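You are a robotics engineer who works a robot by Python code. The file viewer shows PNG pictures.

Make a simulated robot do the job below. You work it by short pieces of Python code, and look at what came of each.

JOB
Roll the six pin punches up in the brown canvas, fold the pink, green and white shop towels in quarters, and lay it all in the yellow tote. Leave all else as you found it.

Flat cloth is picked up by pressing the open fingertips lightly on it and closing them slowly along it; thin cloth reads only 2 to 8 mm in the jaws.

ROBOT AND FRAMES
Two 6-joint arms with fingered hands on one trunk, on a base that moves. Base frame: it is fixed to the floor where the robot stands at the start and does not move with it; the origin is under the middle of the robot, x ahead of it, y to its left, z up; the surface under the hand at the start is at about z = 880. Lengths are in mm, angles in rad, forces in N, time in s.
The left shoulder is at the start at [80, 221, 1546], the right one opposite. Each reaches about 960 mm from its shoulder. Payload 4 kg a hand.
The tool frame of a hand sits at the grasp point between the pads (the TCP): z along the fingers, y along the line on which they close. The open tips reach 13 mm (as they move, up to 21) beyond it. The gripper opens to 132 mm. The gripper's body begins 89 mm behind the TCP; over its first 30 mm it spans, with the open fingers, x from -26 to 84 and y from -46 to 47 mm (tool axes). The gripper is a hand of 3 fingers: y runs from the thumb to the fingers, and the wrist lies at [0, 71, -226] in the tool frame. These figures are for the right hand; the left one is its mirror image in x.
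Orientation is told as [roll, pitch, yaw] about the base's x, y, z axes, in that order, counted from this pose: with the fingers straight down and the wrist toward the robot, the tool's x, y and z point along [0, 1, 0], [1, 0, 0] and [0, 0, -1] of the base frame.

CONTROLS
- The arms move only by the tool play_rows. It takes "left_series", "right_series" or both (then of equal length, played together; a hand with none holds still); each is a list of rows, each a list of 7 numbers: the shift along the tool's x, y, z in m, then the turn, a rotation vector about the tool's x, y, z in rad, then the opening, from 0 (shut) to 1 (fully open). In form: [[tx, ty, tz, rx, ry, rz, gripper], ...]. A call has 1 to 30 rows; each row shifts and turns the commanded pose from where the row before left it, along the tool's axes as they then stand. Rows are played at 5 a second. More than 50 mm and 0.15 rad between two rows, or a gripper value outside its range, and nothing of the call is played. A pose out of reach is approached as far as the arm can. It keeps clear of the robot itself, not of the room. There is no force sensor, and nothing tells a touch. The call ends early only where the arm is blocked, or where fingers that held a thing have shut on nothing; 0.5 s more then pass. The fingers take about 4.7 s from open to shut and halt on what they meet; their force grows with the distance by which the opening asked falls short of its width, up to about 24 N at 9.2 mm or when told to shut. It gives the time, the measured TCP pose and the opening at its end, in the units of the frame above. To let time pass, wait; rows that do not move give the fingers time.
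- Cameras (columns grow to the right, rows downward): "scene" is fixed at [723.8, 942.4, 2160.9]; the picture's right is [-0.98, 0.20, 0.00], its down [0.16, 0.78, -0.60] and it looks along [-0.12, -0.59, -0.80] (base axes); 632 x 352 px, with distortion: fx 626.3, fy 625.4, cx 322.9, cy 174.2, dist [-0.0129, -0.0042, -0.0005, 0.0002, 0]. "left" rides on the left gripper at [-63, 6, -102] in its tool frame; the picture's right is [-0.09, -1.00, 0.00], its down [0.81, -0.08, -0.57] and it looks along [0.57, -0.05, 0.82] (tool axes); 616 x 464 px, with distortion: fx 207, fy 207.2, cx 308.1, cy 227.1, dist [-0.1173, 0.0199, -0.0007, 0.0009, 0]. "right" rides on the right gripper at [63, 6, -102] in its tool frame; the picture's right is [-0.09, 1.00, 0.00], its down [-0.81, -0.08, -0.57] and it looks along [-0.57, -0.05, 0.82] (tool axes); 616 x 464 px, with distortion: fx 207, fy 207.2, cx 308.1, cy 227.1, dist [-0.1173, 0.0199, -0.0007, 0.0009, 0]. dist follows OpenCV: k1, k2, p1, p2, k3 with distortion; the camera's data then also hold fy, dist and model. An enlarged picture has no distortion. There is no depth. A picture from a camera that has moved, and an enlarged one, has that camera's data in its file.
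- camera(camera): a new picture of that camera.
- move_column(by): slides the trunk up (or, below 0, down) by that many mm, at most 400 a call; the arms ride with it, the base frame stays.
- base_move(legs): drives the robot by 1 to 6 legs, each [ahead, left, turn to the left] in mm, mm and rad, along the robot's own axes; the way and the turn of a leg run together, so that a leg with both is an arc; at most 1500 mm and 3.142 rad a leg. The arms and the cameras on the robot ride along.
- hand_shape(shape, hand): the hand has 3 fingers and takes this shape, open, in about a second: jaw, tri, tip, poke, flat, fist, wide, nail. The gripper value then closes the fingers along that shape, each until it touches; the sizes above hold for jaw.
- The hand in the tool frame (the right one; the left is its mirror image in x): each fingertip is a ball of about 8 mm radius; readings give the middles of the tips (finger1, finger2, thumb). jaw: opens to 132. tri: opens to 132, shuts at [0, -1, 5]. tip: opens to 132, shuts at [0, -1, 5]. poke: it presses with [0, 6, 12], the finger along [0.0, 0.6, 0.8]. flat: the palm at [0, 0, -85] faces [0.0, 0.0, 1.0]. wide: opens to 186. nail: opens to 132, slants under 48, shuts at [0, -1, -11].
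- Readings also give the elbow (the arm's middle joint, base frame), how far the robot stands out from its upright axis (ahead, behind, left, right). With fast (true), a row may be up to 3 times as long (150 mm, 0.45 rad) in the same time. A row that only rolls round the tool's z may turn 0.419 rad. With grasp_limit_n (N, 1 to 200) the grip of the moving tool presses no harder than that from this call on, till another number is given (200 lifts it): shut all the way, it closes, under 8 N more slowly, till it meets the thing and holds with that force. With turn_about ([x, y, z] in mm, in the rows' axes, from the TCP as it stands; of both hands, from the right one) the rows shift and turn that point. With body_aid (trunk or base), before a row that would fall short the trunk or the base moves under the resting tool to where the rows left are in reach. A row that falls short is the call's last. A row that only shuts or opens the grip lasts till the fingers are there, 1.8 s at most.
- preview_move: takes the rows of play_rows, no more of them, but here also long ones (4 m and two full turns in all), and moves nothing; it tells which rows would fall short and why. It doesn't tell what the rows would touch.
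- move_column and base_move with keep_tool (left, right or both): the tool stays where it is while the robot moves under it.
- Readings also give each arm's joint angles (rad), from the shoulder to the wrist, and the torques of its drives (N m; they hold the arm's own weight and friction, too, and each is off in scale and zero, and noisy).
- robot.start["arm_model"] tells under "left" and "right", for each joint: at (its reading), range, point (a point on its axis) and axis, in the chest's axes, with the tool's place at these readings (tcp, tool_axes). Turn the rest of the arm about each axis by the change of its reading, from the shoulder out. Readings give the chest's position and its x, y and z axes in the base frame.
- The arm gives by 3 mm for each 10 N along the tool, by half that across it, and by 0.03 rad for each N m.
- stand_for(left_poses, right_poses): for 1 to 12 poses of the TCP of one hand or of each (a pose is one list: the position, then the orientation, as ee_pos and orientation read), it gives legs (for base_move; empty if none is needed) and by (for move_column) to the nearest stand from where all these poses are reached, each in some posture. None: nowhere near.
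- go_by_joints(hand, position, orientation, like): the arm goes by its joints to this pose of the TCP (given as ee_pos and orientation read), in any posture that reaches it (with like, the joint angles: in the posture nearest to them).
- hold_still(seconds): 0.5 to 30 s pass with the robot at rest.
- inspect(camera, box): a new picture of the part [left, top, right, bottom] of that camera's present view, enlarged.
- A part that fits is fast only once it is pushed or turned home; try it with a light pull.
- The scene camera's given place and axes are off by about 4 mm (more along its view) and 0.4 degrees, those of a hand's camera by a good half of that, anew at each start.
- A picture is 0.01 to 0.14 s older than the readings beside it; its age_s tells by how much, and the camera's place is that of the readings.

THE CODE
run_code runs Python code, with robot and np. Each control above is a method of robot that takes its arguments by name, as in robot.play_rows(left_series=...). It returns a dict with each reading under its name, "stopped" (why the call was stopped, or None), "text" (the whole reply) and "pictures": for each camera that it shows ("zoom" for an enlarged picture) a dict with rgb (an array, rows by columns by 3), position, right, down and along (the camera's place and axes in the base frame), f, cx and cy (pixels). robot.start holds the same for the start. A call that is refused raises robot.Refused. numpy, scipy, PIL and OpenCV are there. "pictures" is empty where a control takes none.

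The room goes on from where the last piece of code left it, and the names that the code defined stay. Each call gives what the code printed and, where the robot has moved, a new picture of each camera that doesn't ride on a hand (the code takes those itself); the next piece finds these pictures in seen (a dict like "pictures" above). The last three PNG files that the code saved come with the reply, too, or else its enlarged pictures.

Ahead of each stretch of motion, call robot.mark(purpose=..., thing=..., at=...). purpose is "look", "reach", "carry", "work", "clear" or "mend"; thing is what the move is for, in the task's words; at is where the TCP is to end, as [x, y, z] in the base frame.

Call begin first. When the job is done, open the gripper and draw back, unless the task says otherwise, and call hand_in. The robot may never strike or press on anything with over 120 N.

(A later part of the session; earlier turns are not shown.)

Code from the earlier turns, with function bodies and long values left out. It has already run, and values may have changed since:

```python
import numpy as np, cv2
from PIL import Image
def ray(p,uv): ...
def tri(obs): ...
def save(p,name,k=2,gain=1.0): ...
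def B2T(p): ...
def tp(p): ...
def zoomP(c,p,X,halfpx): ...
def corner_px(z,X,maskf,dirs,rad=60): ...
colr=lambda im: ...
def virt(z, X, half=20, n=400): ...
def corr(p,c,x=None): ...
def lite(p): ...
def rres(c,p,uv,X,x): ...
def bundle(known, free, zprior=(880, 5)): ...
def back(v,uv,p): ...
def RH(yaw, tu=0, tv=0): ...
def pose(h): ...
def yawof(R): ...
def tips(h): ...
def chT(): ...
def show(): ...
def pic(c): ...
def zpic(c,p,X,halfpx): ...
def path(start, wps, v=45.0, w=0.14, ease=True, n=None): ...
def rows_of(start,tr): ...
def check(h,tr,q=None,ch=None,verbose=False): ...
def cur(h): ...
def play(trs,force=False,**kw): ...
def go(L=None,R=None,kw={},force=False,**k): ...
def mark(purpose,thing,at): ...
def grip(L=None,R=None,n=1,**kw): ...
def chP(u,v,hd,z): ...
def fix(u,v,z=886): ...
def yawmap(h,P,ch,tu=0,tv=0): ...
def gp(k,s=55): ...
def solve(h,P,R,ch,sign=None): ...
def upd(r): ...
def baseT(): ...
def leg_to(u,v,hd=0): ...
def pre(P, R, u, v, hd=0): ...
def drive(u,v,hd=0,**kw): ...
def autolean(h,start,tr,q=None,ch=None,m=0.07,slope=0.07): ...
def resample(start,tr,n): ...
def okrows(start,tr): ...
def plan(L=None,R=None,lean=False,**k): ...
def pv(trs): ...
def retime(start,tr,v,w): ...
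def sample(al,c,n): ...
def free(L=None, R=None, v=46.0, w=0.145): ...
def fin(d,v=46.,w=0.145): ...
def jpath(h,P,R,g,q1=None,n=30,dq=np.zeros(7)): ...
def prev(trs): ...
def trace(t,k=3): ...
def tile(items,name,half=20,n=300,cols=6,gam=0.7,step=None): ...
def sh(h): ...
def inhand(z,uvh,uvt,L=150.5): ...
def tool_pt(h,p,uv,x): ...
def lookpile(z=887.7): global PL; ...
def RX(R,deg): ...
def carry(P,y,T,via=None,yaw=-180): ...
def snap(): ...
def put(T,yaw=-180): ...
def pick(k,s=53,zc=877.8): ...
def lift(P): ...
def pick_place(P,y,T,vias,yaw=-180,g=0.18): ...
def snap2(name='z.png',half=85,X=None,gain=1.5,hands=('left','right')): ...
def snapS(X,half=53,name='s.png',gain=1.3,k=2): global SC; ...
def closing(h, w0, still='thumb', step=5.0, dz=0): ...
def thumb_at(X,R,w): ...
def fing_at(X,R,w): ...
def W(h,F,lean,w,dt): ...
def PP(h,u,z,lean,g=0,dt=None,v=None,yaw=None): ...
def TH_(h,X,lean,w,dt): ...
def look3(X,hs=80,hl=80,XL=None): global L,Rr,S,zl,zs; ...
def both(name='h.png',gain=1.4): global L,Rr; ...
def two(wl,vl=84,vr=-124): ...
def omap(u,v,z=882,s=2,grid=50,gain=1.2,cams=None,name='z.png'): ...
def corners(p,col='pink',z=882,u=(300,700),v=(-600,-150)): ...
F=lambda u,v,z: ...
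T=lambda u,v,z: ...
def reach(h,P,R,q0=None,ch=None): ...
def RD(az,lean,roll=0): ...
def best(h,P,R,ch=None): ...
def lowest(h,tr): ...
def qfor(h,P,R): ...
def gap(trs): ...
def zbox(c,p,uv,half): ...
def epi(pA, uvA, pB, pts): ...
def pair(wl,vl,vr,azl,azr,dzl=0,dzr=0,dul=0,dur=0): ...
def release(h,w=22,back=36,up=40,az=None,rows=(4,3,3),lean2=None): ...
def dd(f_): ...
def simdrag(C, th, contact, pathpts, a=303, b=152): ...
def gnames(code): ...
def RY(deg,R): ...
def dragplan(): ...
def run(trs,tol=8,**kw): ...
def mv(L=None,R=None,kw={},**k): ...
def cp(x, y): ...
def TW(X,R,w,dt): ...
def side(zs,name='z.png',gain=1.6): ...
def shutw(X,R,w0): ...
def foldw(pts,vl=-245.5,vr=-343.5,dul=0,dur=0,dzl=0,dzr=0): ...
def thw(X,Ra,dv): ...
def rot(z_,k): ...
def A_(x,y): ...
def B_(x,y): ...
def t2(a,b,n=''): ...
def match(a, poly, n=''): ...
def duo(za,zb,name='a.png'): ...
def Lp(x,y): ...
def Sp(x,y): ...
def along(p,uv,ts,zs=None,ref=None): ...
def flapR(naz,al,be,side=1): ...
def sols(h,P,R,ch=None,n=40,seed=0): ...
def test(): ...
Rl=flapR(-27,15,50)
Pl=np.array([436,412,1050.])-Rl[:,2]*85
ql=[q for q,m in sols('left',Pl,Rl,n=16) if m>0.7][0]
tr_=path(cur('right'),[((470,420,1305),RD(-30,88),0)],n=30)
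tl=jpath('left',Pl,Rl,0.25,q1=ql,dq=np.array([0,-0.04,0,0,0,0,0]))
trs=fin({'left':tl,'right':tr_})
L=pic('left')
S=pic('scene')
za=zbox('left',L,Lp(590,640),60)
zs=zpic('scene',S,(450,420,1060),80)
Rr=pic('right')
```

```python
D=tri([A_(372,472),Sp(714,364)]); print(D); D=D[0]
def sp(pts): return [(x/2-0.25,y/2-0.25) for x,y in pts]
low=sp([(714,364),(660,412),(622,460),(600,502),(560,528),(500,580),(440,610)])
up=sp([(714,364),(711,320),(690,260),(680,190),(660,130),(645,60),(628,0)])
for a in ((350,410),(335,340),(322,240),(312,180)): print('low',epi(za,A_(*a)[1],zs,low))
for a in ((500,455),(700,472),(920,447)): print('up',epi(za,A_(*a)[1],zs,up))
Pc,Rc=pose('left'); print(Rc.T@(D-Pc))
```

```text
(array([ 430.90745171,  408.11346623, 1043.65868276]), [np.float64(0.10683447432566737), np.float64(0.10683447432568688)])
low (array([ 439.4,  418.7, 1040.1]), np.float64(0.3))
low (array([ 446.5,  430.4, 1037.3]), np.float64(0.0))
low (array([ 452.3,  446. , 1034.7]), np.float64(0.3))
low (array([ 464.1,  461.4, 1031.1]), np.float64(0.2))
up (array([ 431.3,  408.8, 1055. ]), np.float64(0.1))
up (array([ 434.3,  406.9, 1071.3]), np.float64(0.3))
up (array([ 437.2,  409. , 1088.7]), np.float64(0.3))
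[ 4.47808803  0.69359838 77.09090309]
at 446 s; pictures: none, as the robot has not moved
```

```python
G=D+19*np.array([.56,.80,-.23])+21*np.array([.12,-.02,.99])
Rl2=flapR(-24,14,52); Pg=G-Rl2[:,2]*3.5
mark('reach','green shop towel',Pg)
mv(L=[(Pg-Rl2[:,2]*42,Rl2,38/132,-2),(Pg,Rl2,36/132,-3)])
za=zbox('left',pic('left'),(308,205),70); ia=rot(za,-1)
L=pic('left'); print(pose('left')[0],Pg)
S=pic('scene'); zs=zpic('scene',S,(450,420,1060),60); save(zs,'s.png',k=2,gain=2.0)
Image.fromarray(np.clip(ia*1.7,0,255).astype(np.uint8)).resize((696,924),Image.LANCZOS).save('a.png')
```

```text
[ 442.52657459  419.60408813 1058.7       ] [ 441.01045724  421.32515844 1059.41145307]
at 448 s; pictures: scene, s.png, a.png
```

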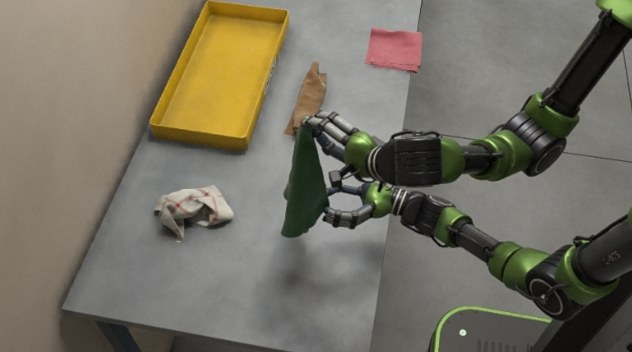

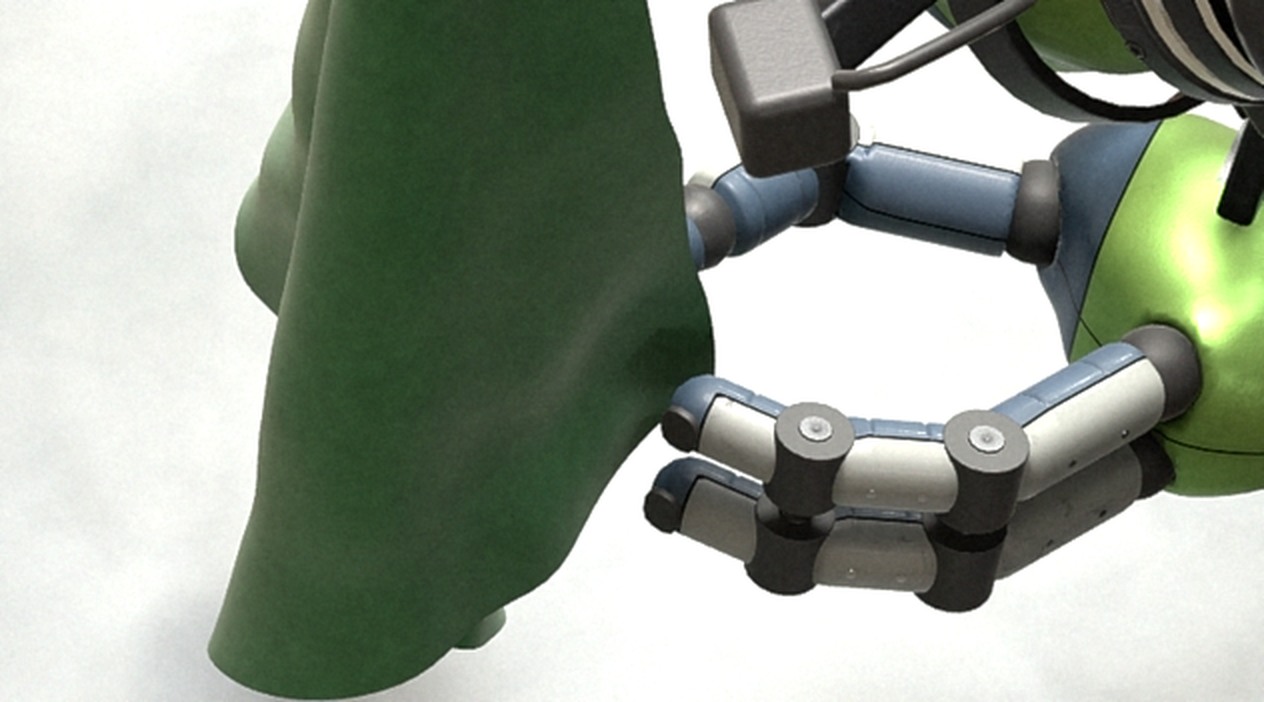

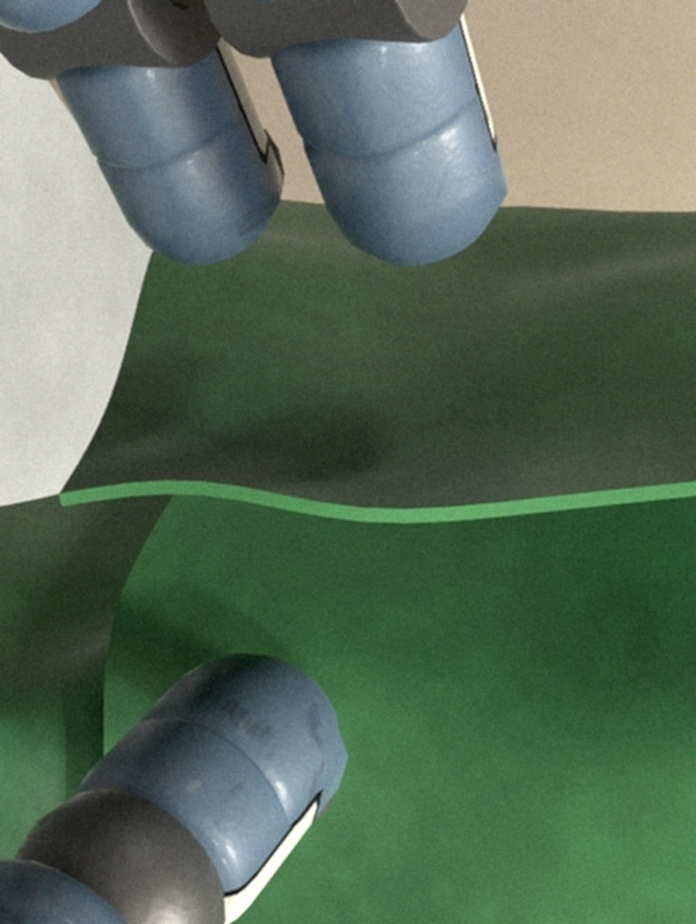

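```python
mark('work','green shop towel',Pg)
mv(L=[(None,None,18/132,-2),(None,None,0,-2),(None,None,0,-3)])
show()
vc=462
PLs=np.array([430,vc+123,1225.]); PRs=np.array([430,vc-123,1225.]); RLs=RD(-20,88); RRs=RD(18,88)
ql=[q for q,m in sols('left',PLs,RLs,n=16) if q[5]<0 and abs(q[4])<1.5][0]; print(ql.round(2))
tl=jpath('left',PLs,RLs,0,q1=ql)
tr_=path(cur('right'),[((450,375,1290),RD(-2,88),0),(PRs,RRs,0)],n=30)
trs=fin({'left':tl,'right':tr_})
print(len(trs['left']),gap(trs),[round(np.linalg.norm(a[0]-b[0])) for a,b in zip(trs['left'],trs['right'])]); trace(trs['left'],2); print(prev(trs))
za=zbox('left',pic('left'),(308,205),80); Rr=pic('right'); zb=zbox('right',Rr,(308,205),80); duo(za,zb)
```

```text
left [ 442.6  419.7 1058.9] yaw 118.8 z [0.87 0.45 0.2 ] w 7.7 q [-0.77  0.09  0.    1.08  0.94  0.71  0.49]
right [ 470.9  417.  1305.5] yaw -25.0 z [ 0.86 -0.5  -0.04] w 0.0 q [-0.79  0.35  0.    1.81 -0.83 -1.79  0.96]
t 451.2 base [-139.  421.] -0.003 chest z 1566.1 stopped None
[ 0.09 -0.23  0.    2.24  0.34 -1.24 -0.42]
12 18 [219, 195, 174, 158, 148, 144, 147, 155, 169, 189, 215, 246]
[(465, 422, 1085), (495, 433, 1134), (505, 452, 1173), (501, 479, 1200), (484, 515, 1217), (452, 560, 1224)]
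True
at 452 s; pictures: scene, a.png
```

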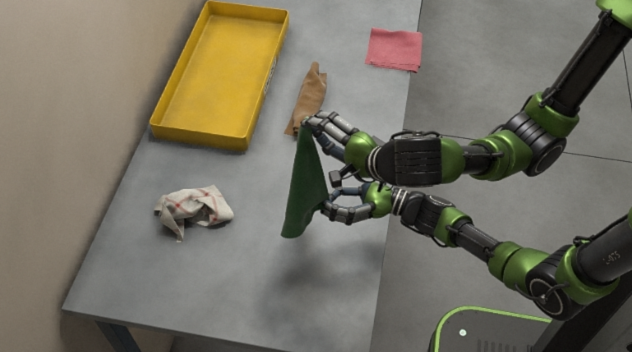

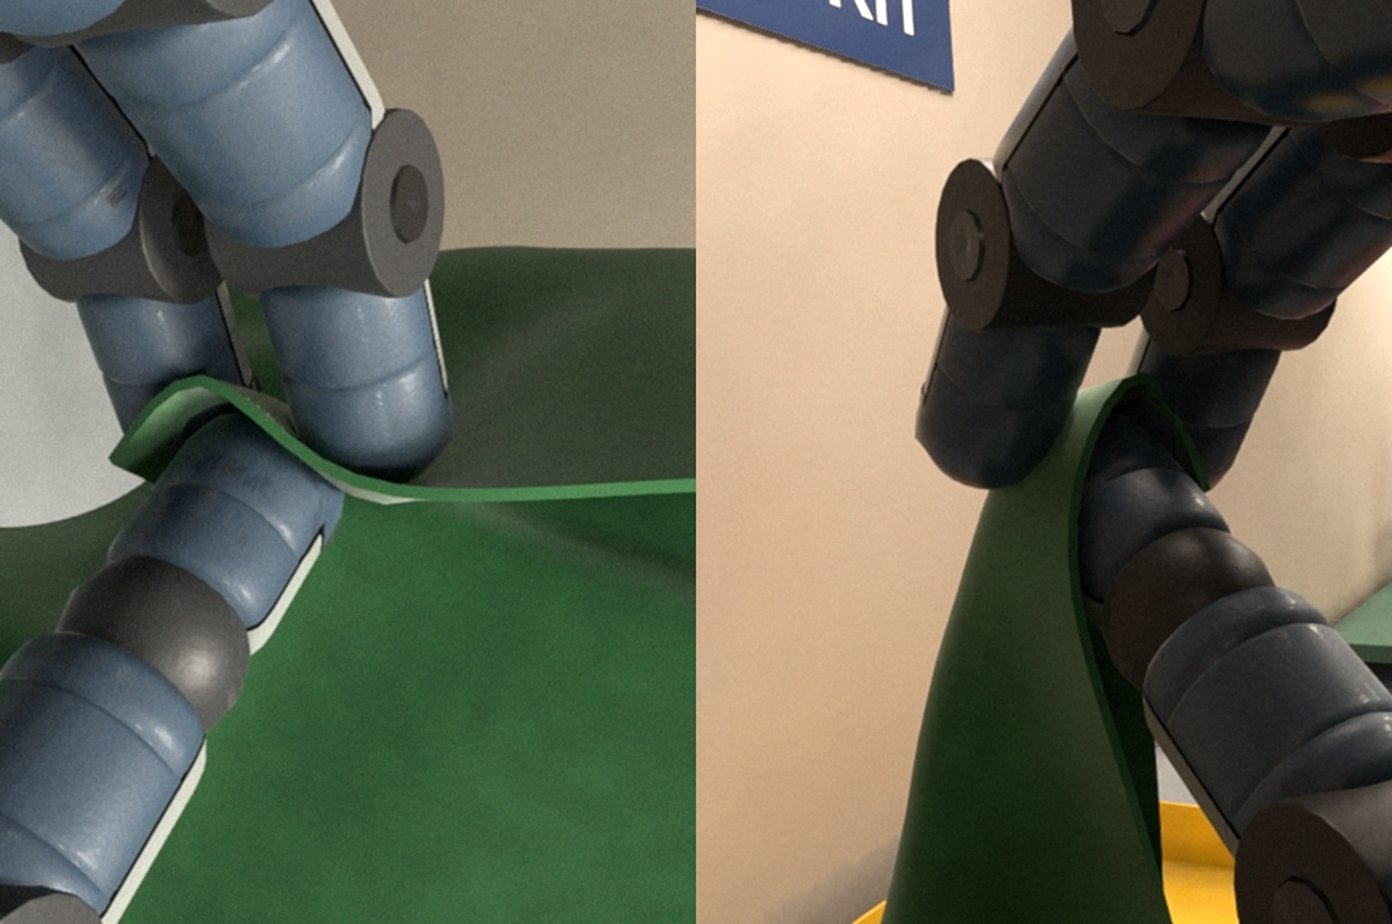

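```python
for dq in ([0.14,-0.04,0,-0.06,0,0,0],[0.2,-0.06,0,-0.08,0,0,0],[0.26,-0.06,0,-0.06,0,0,0]):
    tl=jpath('left',PLs,RLs,0,q1=ql,dq=np.array(dq))
    trs=fin({'left':tl,'right':tr_})
    ds=[round(np.linalg.norm(a[0]-b[0])) for a,b in zip(trs['left'],trs['right'])]
    print(dq,len(trs['left']),gap(trs),ds)
    if gap(trs)>55 and max(ds)<=248: break
trace(trs['left'],2)
assert gap(trs)>45 and max(ds)<=250
mark('work','green shop towel',PLs)
run(trs); upd(robot.hold_still(seconds=1.0)); show()
both(); snapS((450,vc,1080),half=150,gain=1.6)
```

```text
[0.14, -0.04, 0, -0.06, 0, 0, 0] 11 89 [240, 238, 238, 239, 239, 239, 238, 236, 235, 237, 246]
[(468, 454, 1068), (499, 507, 1092), (507, 542, 1122), (497, 563, 1155), (471, 576, 1189), (430, 585, 1225)]
left [ 430.4  582.8 1224.9] yaw -17.3 z [ 0.94 -0.34 -0.03] w 3.5 q [ 0.07 -0.24  0.    2.24  0.33 -1.23 -0.4 ]
right [ 431.2  336.3 1225.5] yaw 13.6 z [ 0.95  0.31 -0.04] w 0.0 q [-0.26 -0.21  0.    2.23  0.05 -1.18 -0.06]
t 456.3 base [-139.  421.] -0.003 chest z 1566.1 stopped None
at 458 s; pictures: scene, h.png, s.png
```

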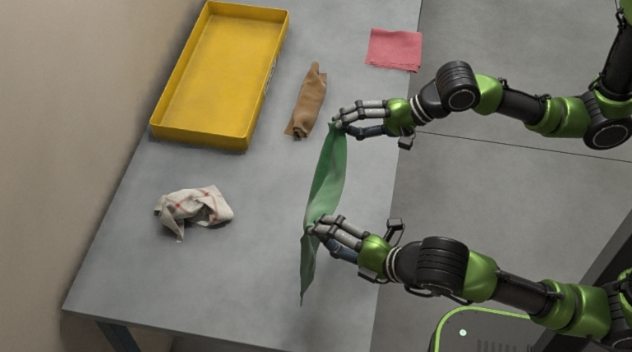

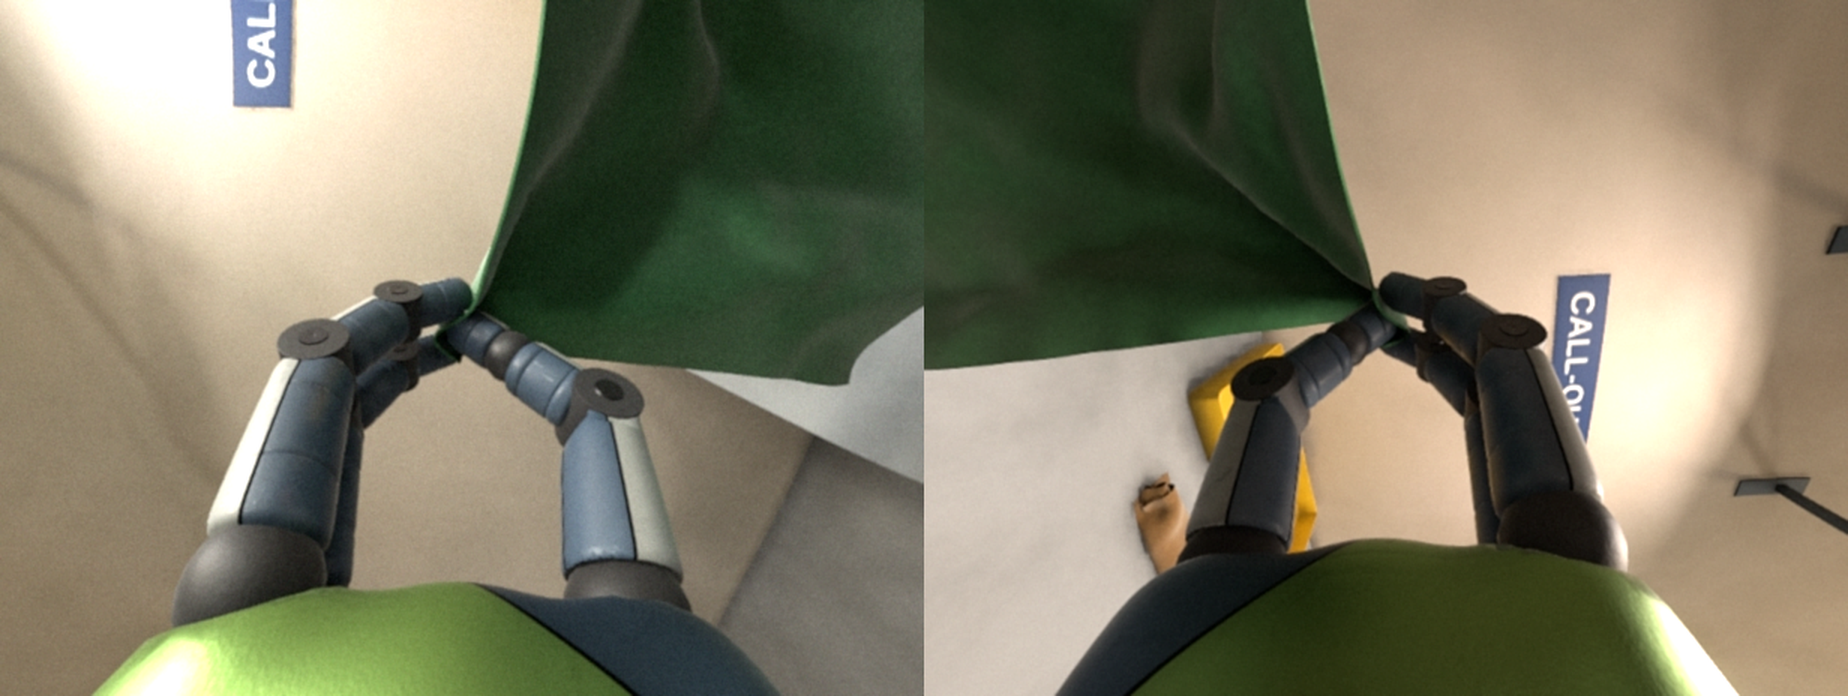

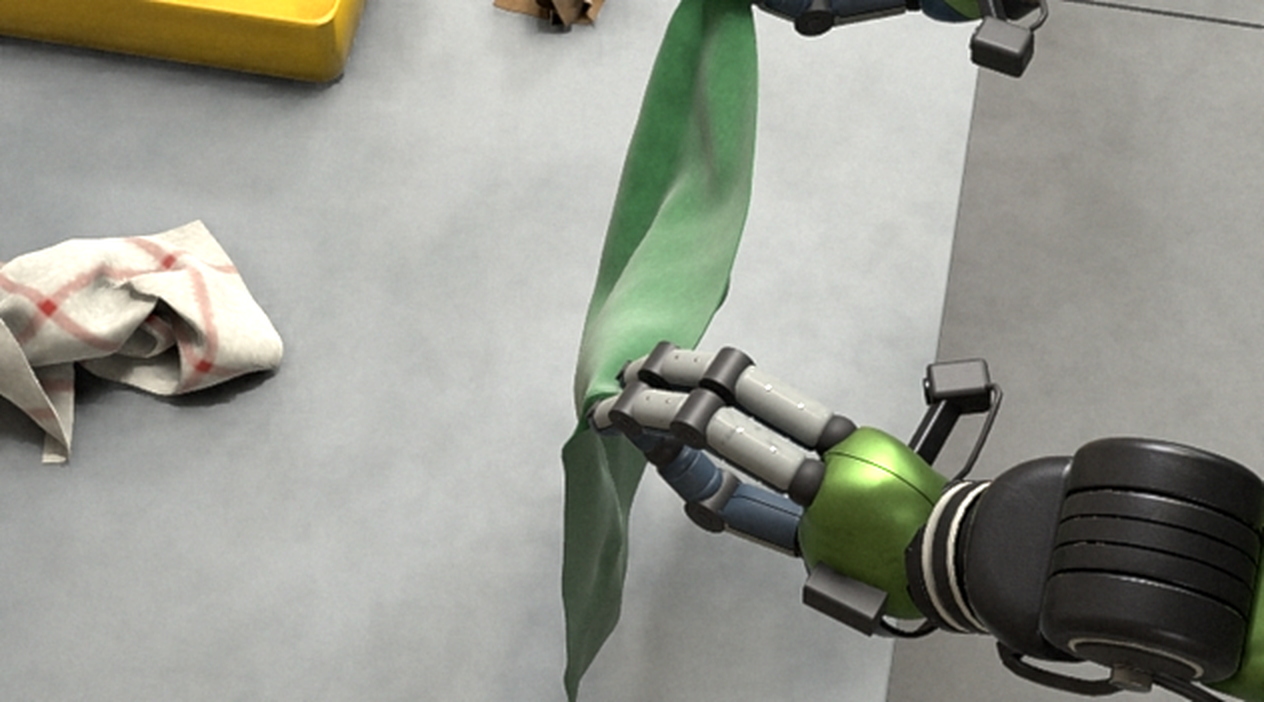

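```python
S=pic('scene'); zs=zpic('scene',S,(450,vc+40,1080),170); save(zs,'s.png',k=2,gain=1.6)
hemL=[(x/1.5,y/1.5) for x,y in ((485,270),(505,215),(522,160),(535,100),(541,50),(544,0))]
hemR=[((x-924)/1.5,y/1.5) for x,y in ((1372,280),(1358,220),(1342,160),(1328,100),(1316,45),(1307,0))]
for a in hemL[1:]:
    o_=np.array(L['position']); d_=ray(L,a)[0]
    print([ (o_+d_*t).round().tolist() for t in (100,115,130,145)])
print()
for a in hemR[1:]:
    o_=np.array(Rr['position']); d_=ray(Rr,a)[0]
    print([ (o_+d_*t).round().tolist() for t in (100,115,130,145)])
```

```text
[[411.0, 543.0, 1213.0], [425.0, 541.0, 1211.0], [440.0, 539.0, 1208.0], [455.0, 537.0, 1205.0]]
[[407.0, 528.0, 1211.0], [421.0, 524.0, 1208.0], [435.0, 520.0, 1205.0], [449.0, 516.0, 1202.0]]
[[401.0, 514.0, 1210.0], [414.0, 508.0, 1207.0], [428.0, 502.0, 1204.0], [441.0, 495.0, 1201.0]]
[[396.0, 505.0, 1211.0], [409.0, 497.0, 1208.0], [421.0, 489.0, 1205.0], [433.0, 481.0, 1202.0]]
[[391.0, 497.0, 1213.0], [403.0, 488.0, 1210.0], [414.0, 479.0, 1207.0], [426.0, 470.0, 1204.0]]

[[406.0, 375.0, 1222.0], [420.0, 376.0, 1219.0], [435.0, 377.0, 1217.0], [450.0, 379.0, 1215.0]]
[[402.0, 392.0, 1219.0], [417.0, 396.0, 1217.0], [431.0, 399.0, 1214.0], [445.0, 403.0, 1211.0]]
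[[397.0, 406.0, 1218.0], [411.0, 412.0, 1215.0], [424.0, 418.0, 1212.0], [438.0, 424.0, 1210.0]]
[[392.0, 417.0, 1217.0], [404.0, 424.0, 1214.0], [417.0, 432.0, 1211.0], [430.0, 439.0, 1209.0]]
[[387.0, 424.0, 1217.0], [399.0, 433.0, 1214.0], [411.0, 441.0, 1211.0], [423.0, 450.0, 1209.0]]
at 459 s; pictures: s.png
```

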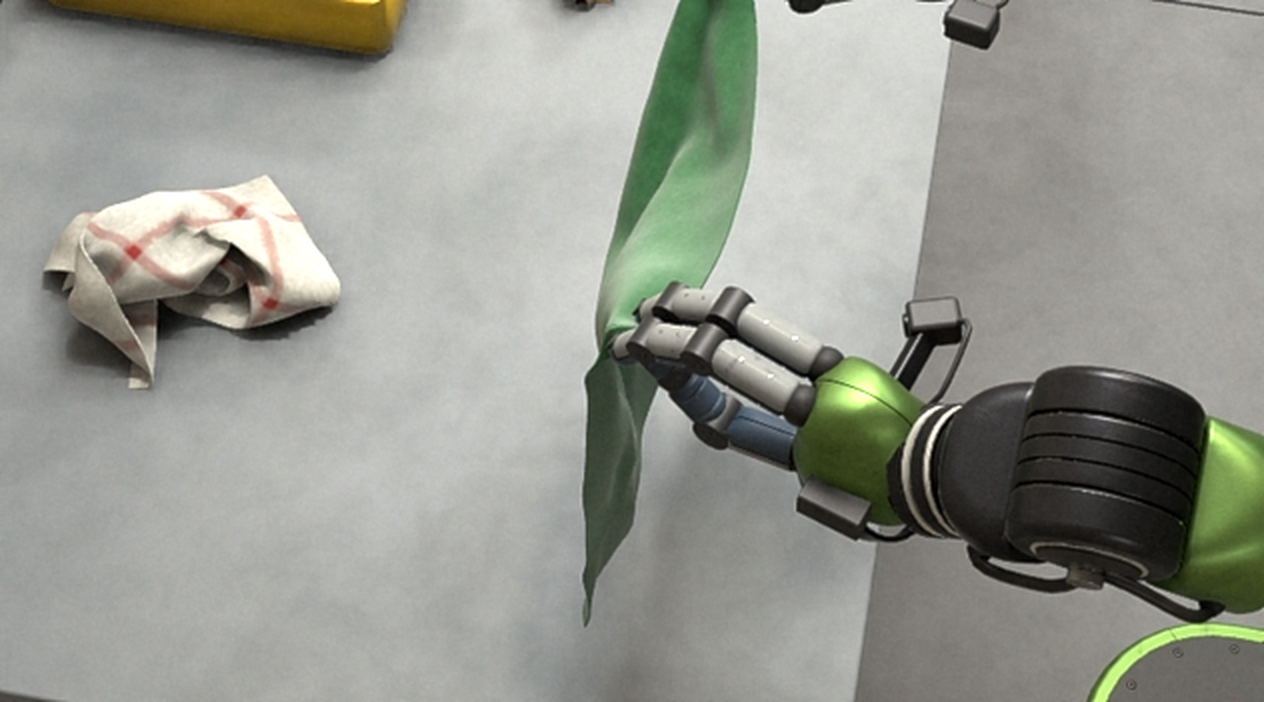

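```python
hs=sp([(754,0),(757,50),(753,120),(746,180),(731,235),(706,285),(660,320)])
Hp=[epi(L,a,zs,hs) for a in hemL[1:]]+[epi(Rr,a,zs,hs) for a in hemR[:0:-1]]
for x in Hp: print(x)
Pl_=pose('left')[0]; Pr_=pose('right')[0]
pts_=np.array([Pl_+[0,-12,-3]]+[x[0] for x in Hp if x[1]<2]+[Pr_+[0,12,-3]])
print(np.linalg.norm(np.diff(pts_,axis=0),axis=1).sum(),np.linalg.norm(pts_[0]-pts_[-1]))
o_=np.array(zs['position']); d_=ray(*Sp(586,626))[0]
for z in (900,920,940,960): print((o_+d_*(z-o_[2])/d_[2]).round())
```

```text
(array([ 411.2,  543.3, 1213.4]), np.float64(0.2))
(array([ 405.5,  528.7, 1211.1]), np.float64(0.2))
(array([ 402.6,  513.7, 1209.7]), np.float64(0.1))
(array([ 400.3,  502.1, 1209.9]), np.float64(0.2))
(array([ 399.7,  490.3, 1210.5]), np.float64(0.2))
(array([ 401.3,  434.4, 1213.6]), np.float64(0.2))
(array([ 402.6,  423.4, 1214.7]), np.float64(0.2))
(array([ 404. ,  409. , 1216.4]), np.float64(0.2))
(array([ 406.2,  392.8, 1218.4]), np.float64(0.2))
(array([ 410.1,  375.4, 1221. ]), np.float64(0.2))
240.0422744142691 222.49937130541625
[465. 584. 900.]
[462. 593. 920.]
[460. 602. 940.]
[457. 611. 960.]
at 459 s; pictures: none, as the robot has not moved
```

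```python
vl,vr=vc+127,vc-127
d_=pair([(408,1192,86,0,-3),(420,1166,84,0,-2),(498,1095,75,0,-4),(612,998,64,0,-6)],vl,vr,-20,18)
trs=plan(**d_); print([check(h_,trs[h_]) for h_ in trs])
mark('work','green shop towel',(612,vr,998))
run(trs); show()
both(); S=pic('scene'); omap((360,700),(270,680),cams=[L,Rr,S],s=1.5,gain=1.5)
```

```text
[{'err': np.float64(0.0), 'jump': np.float64(0.15), 'margin': np.float64(0.32), 'q': array([ 0.02,  0.37,  0.  ,  1.1 ,  0.17, -1.09, -0.42])}, {'err': np.float64(0.0), 'jump': np.float64(0.15), 'margin': np.float64(0.34), 'q': array([-0.17,  0.39,  0.  ,  1.07,  0.07, -1.05, -0.17])}]
left [613.3 587.6 997.8] yaw -20.1 z [ 0.84 -0.31 -0.44] w 3.4 q [ 0.02  0.35  0.    1.14  0.16 -1.1  -0.41]
right [613.6 332.7 997.9] yaw 17.3 z [ 0.85  0.28 -0.44] w 0.0 q [-0.16  0.37  0.    1.11  0.08 -1.06 -0.18]
t 462.3 base [-139.  421.] -0.003 chest z 1566.1 stopped None
at 463 s; pictures: scene, h.png, _o.png, z.png
```

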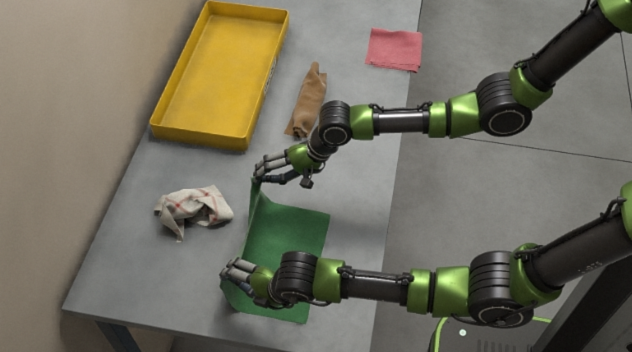

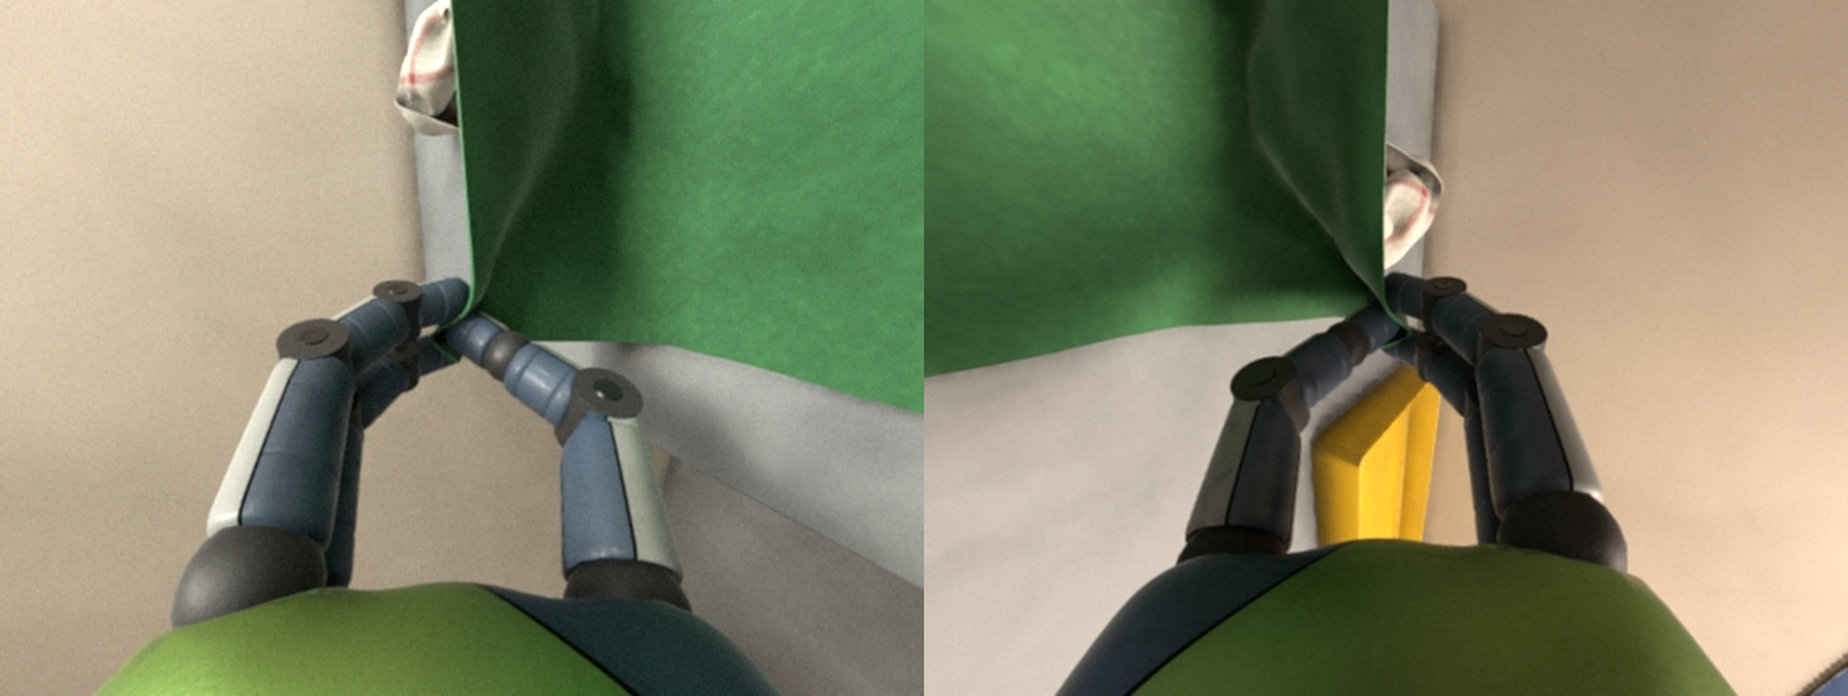

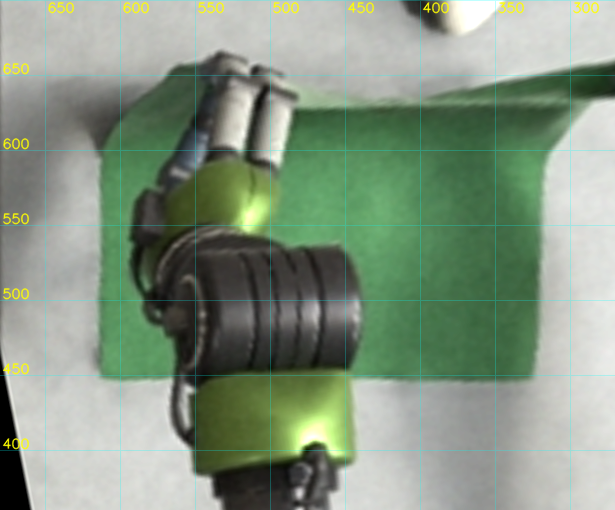

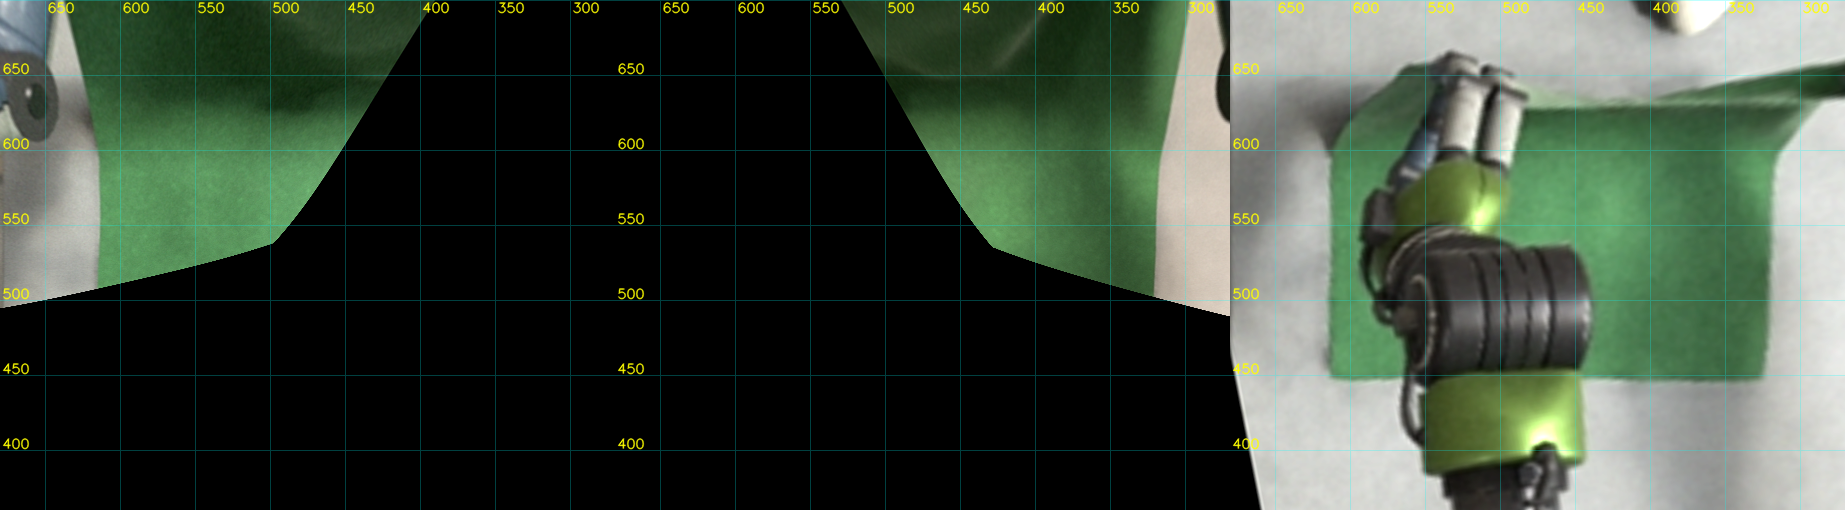

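```python
vl,vr=vc+131,vc-123
d_=pair([(574,993,60,0,-2),(522,958,53,0,-3),(488,922,46,0,-3),(474,904,45,0,-2)],vl,vr,-20,18)
mark('work','green shop towel',(474,vr,904))
mv(**d_); show()
both(); S=pic('scene'); omap((380,660),(280,660),cams=[L,Rr,S],s=1.6,gain=1.5)
snapS((500,590,895),half=55,gain=1.8)
```

```text
left [474.8 591.7 903.6] yaw -19.9 z [ 0.66 -0.24 -0.71] w 3.0 q [-0.02  0.14  0.    1.28  0.03 -1.35 -0.33]
right [475.  337.3 903.8] yaw 17.8 z [ 0.67  0.22 -0.71] w 0.0 q [-0.25  0.18  0.    1.23  0.01 -1.33 -0.07]
t 465.1 base [-139.  421.] -0.003 chest z 1566.1 stopped None
at 465 s; pictures: scene, _o.png, z.png, s.png
```

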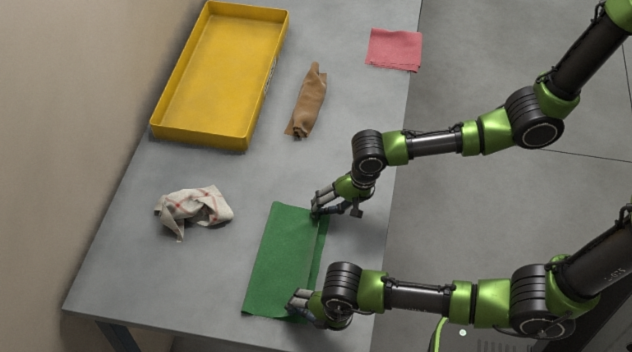

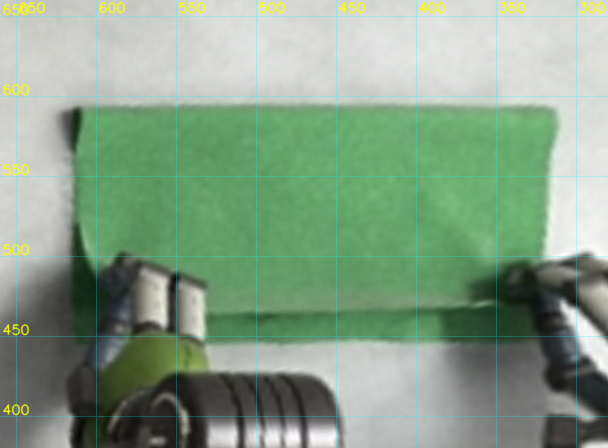

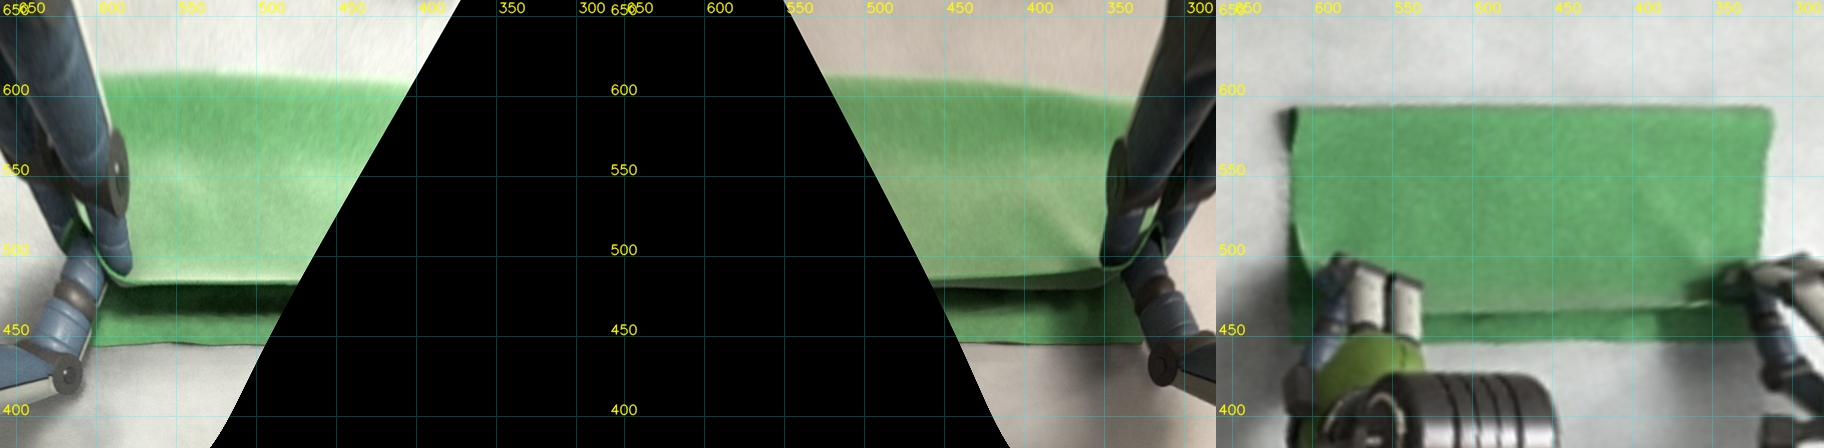

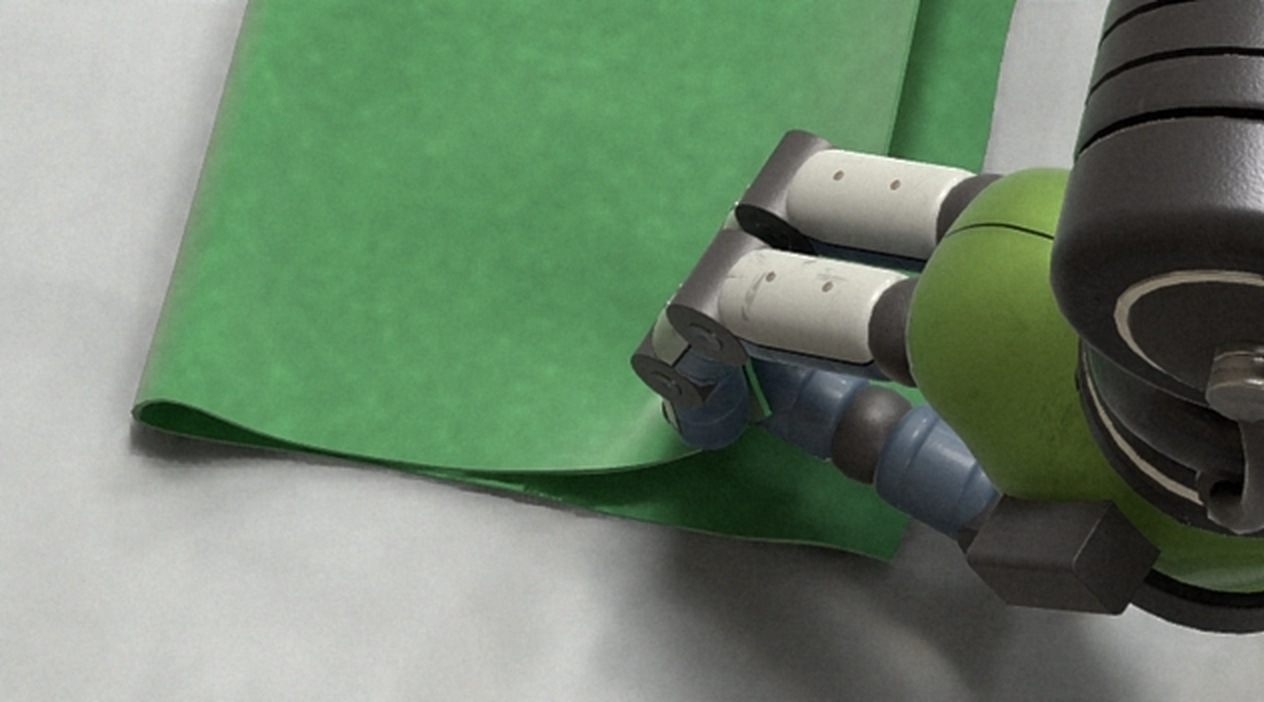

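```python
mv(**pair([(468,915,46,0,-2),(460,904,45,0,-2)],vl,vr,-20,18))
both(); S=pic('scene'); omap((380,660),(280,660),cams=[L,Rr,S],s=1.6,gain=1.5)
```

```text
at 467 s; pictures: scene, h.png, _o.png, z.png
```

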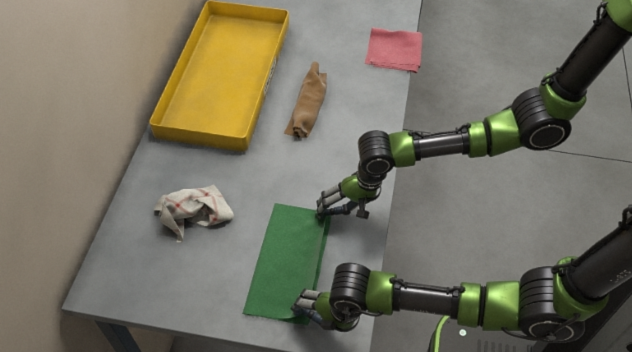

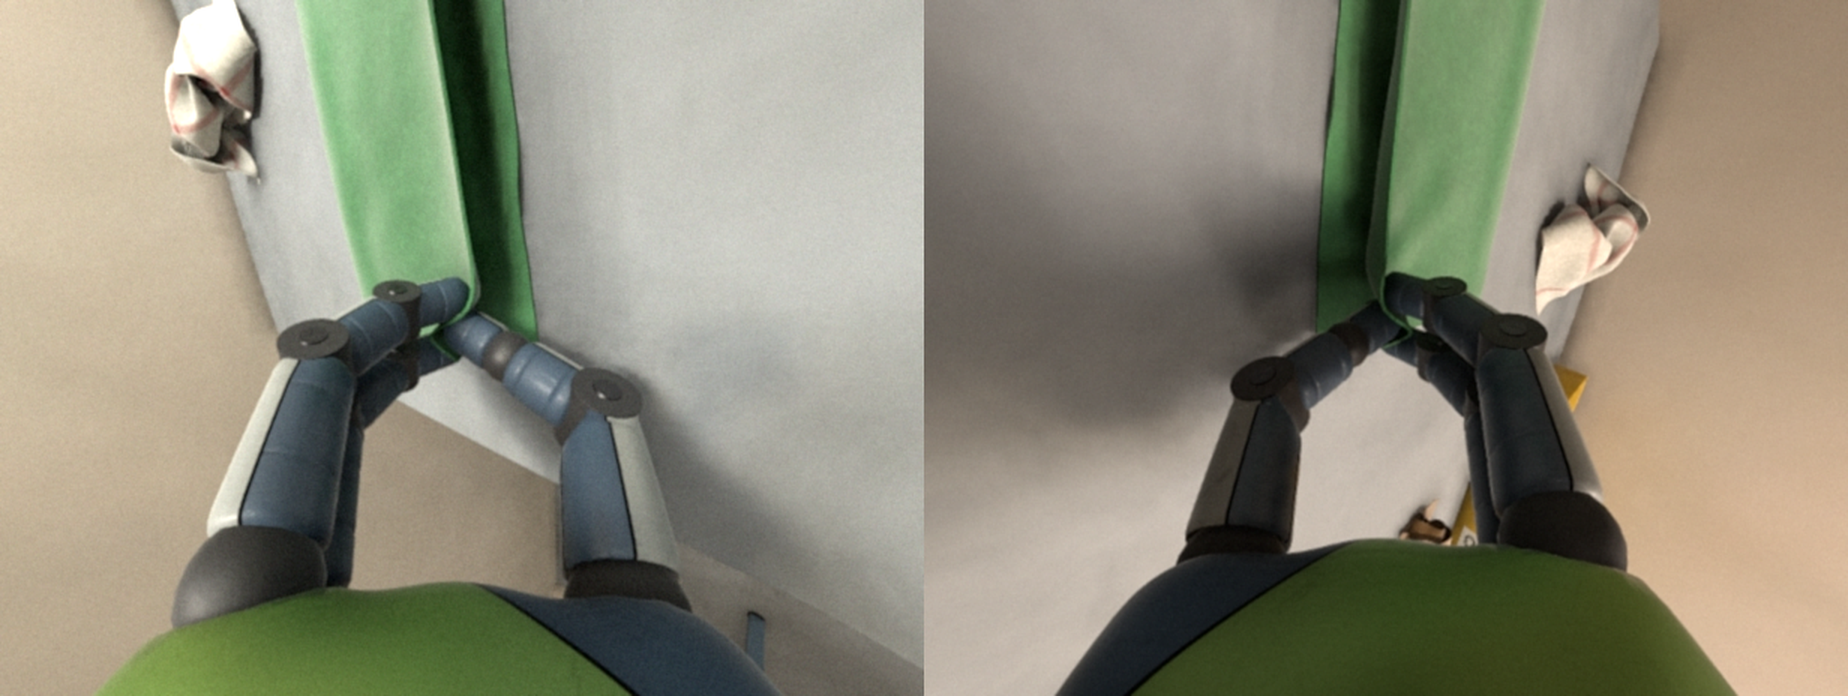

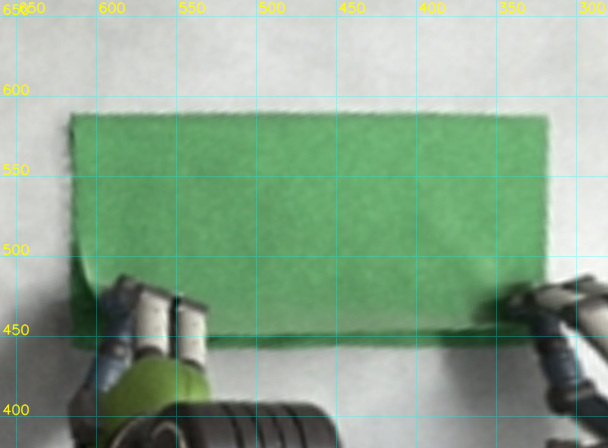

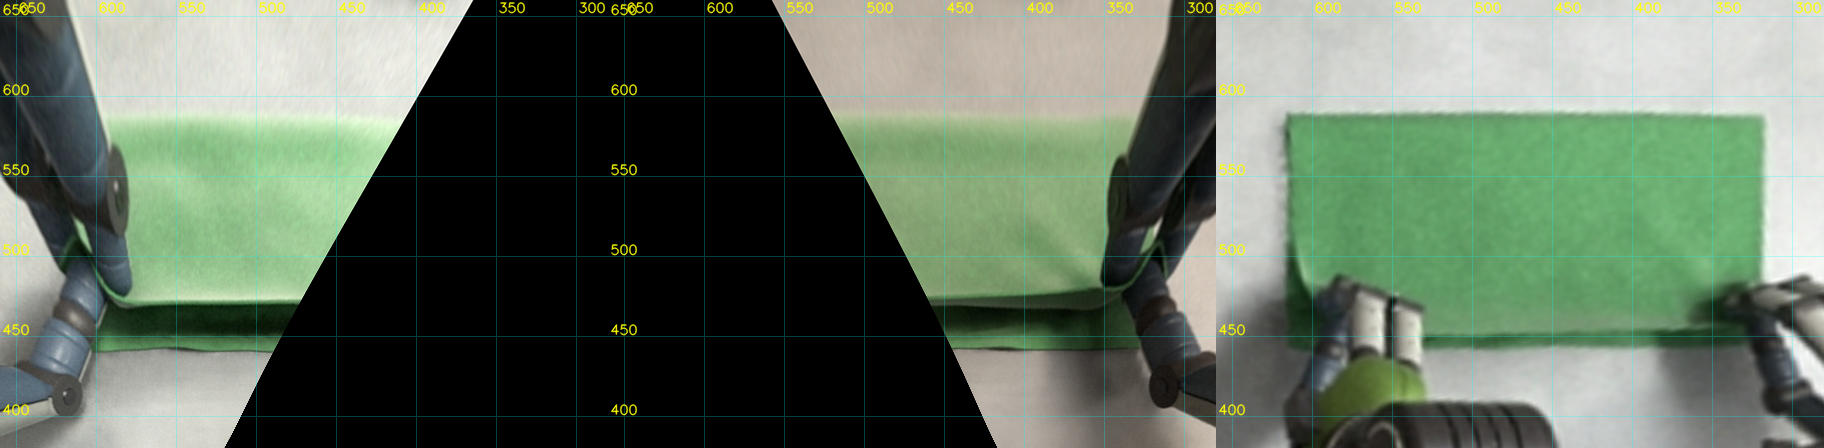

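```python
mark('clear','green shop towel',(415,vr,955))
mv(L=release('left'),R=release('right')); show()
both(); S=pic('scene'); omap((380,660),(280,660),cams=[L,Rr,S],s=1.6,gain=1.5)
pts=[(485,338),(440,322),(398,335),(366,375),(353,425),(348,465),(345,500),(339,524),(323,534)]
o=simdrag((516,467),90,(515,366),pts,a=296,b=143)
```

```text
left [425.1 604.3 951.9] yaw -20.1 z [ 0.67 -0.24 -0.71] w 48.5 q [ 0.01 -0.02  0.    1.62  0.03 -1.51 -0.35]
right [425.1 325.  952. ] yaw 17.8 z [ 0.67  0.22 -0.71] w 48.8 q [-0.25  0.02  0.    1.58  0.01 -1.5  -0.07]
t 469.1 base [-139.  421.] -0.003 chest z 1566.1 stopped None
[485. 338.] 81.4 [[550.0, 281.0], [408.0, 302.0], [453.0, 595.0], [594.0, 573.0]]
[440. 322.] 69.3 [[491.0, 252.0], [357.0, 303.0], [462.0, 580.0], [596.0, 529.0]]
[398. 335.] 56.9 [[433.0, 256.0], [313.0, 334.0], [475.0, 582.0], [595.0, 504.0]]
[366. 375.] 42.4 [[380.0, 290.0], [284.0, 395.0], [502.0, 595.0], [599.0, 489.0]]
[353. 425.] 28.1 [[346.0, 339.0], [278.0, 465.0], [540.0, 604.0], [607.0, 478.0]]
[348. 465.] 16.7 [[324.0, 382.0], [283.0, 519.0], [566.0, 604.0], [607.0, 467.0]]
[345. 500.] 6.8 [[307.0, 422.0], [290.0, 564.0], [584.0, 599.0], [601.0, 457.0]]
[339. 524.] -0.2 [[292.0, 452.0], [292.0, 595.0], [588.0, 594.0], [588.0, 451.0]]
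[323. 534.] -3.2 [[272.0, 464.0], [280.0, 607.0], [576.0, 591.0], [568.0, 448.0]]
at 469 s; pictures: scene, h.png, _o.png, z.png
```

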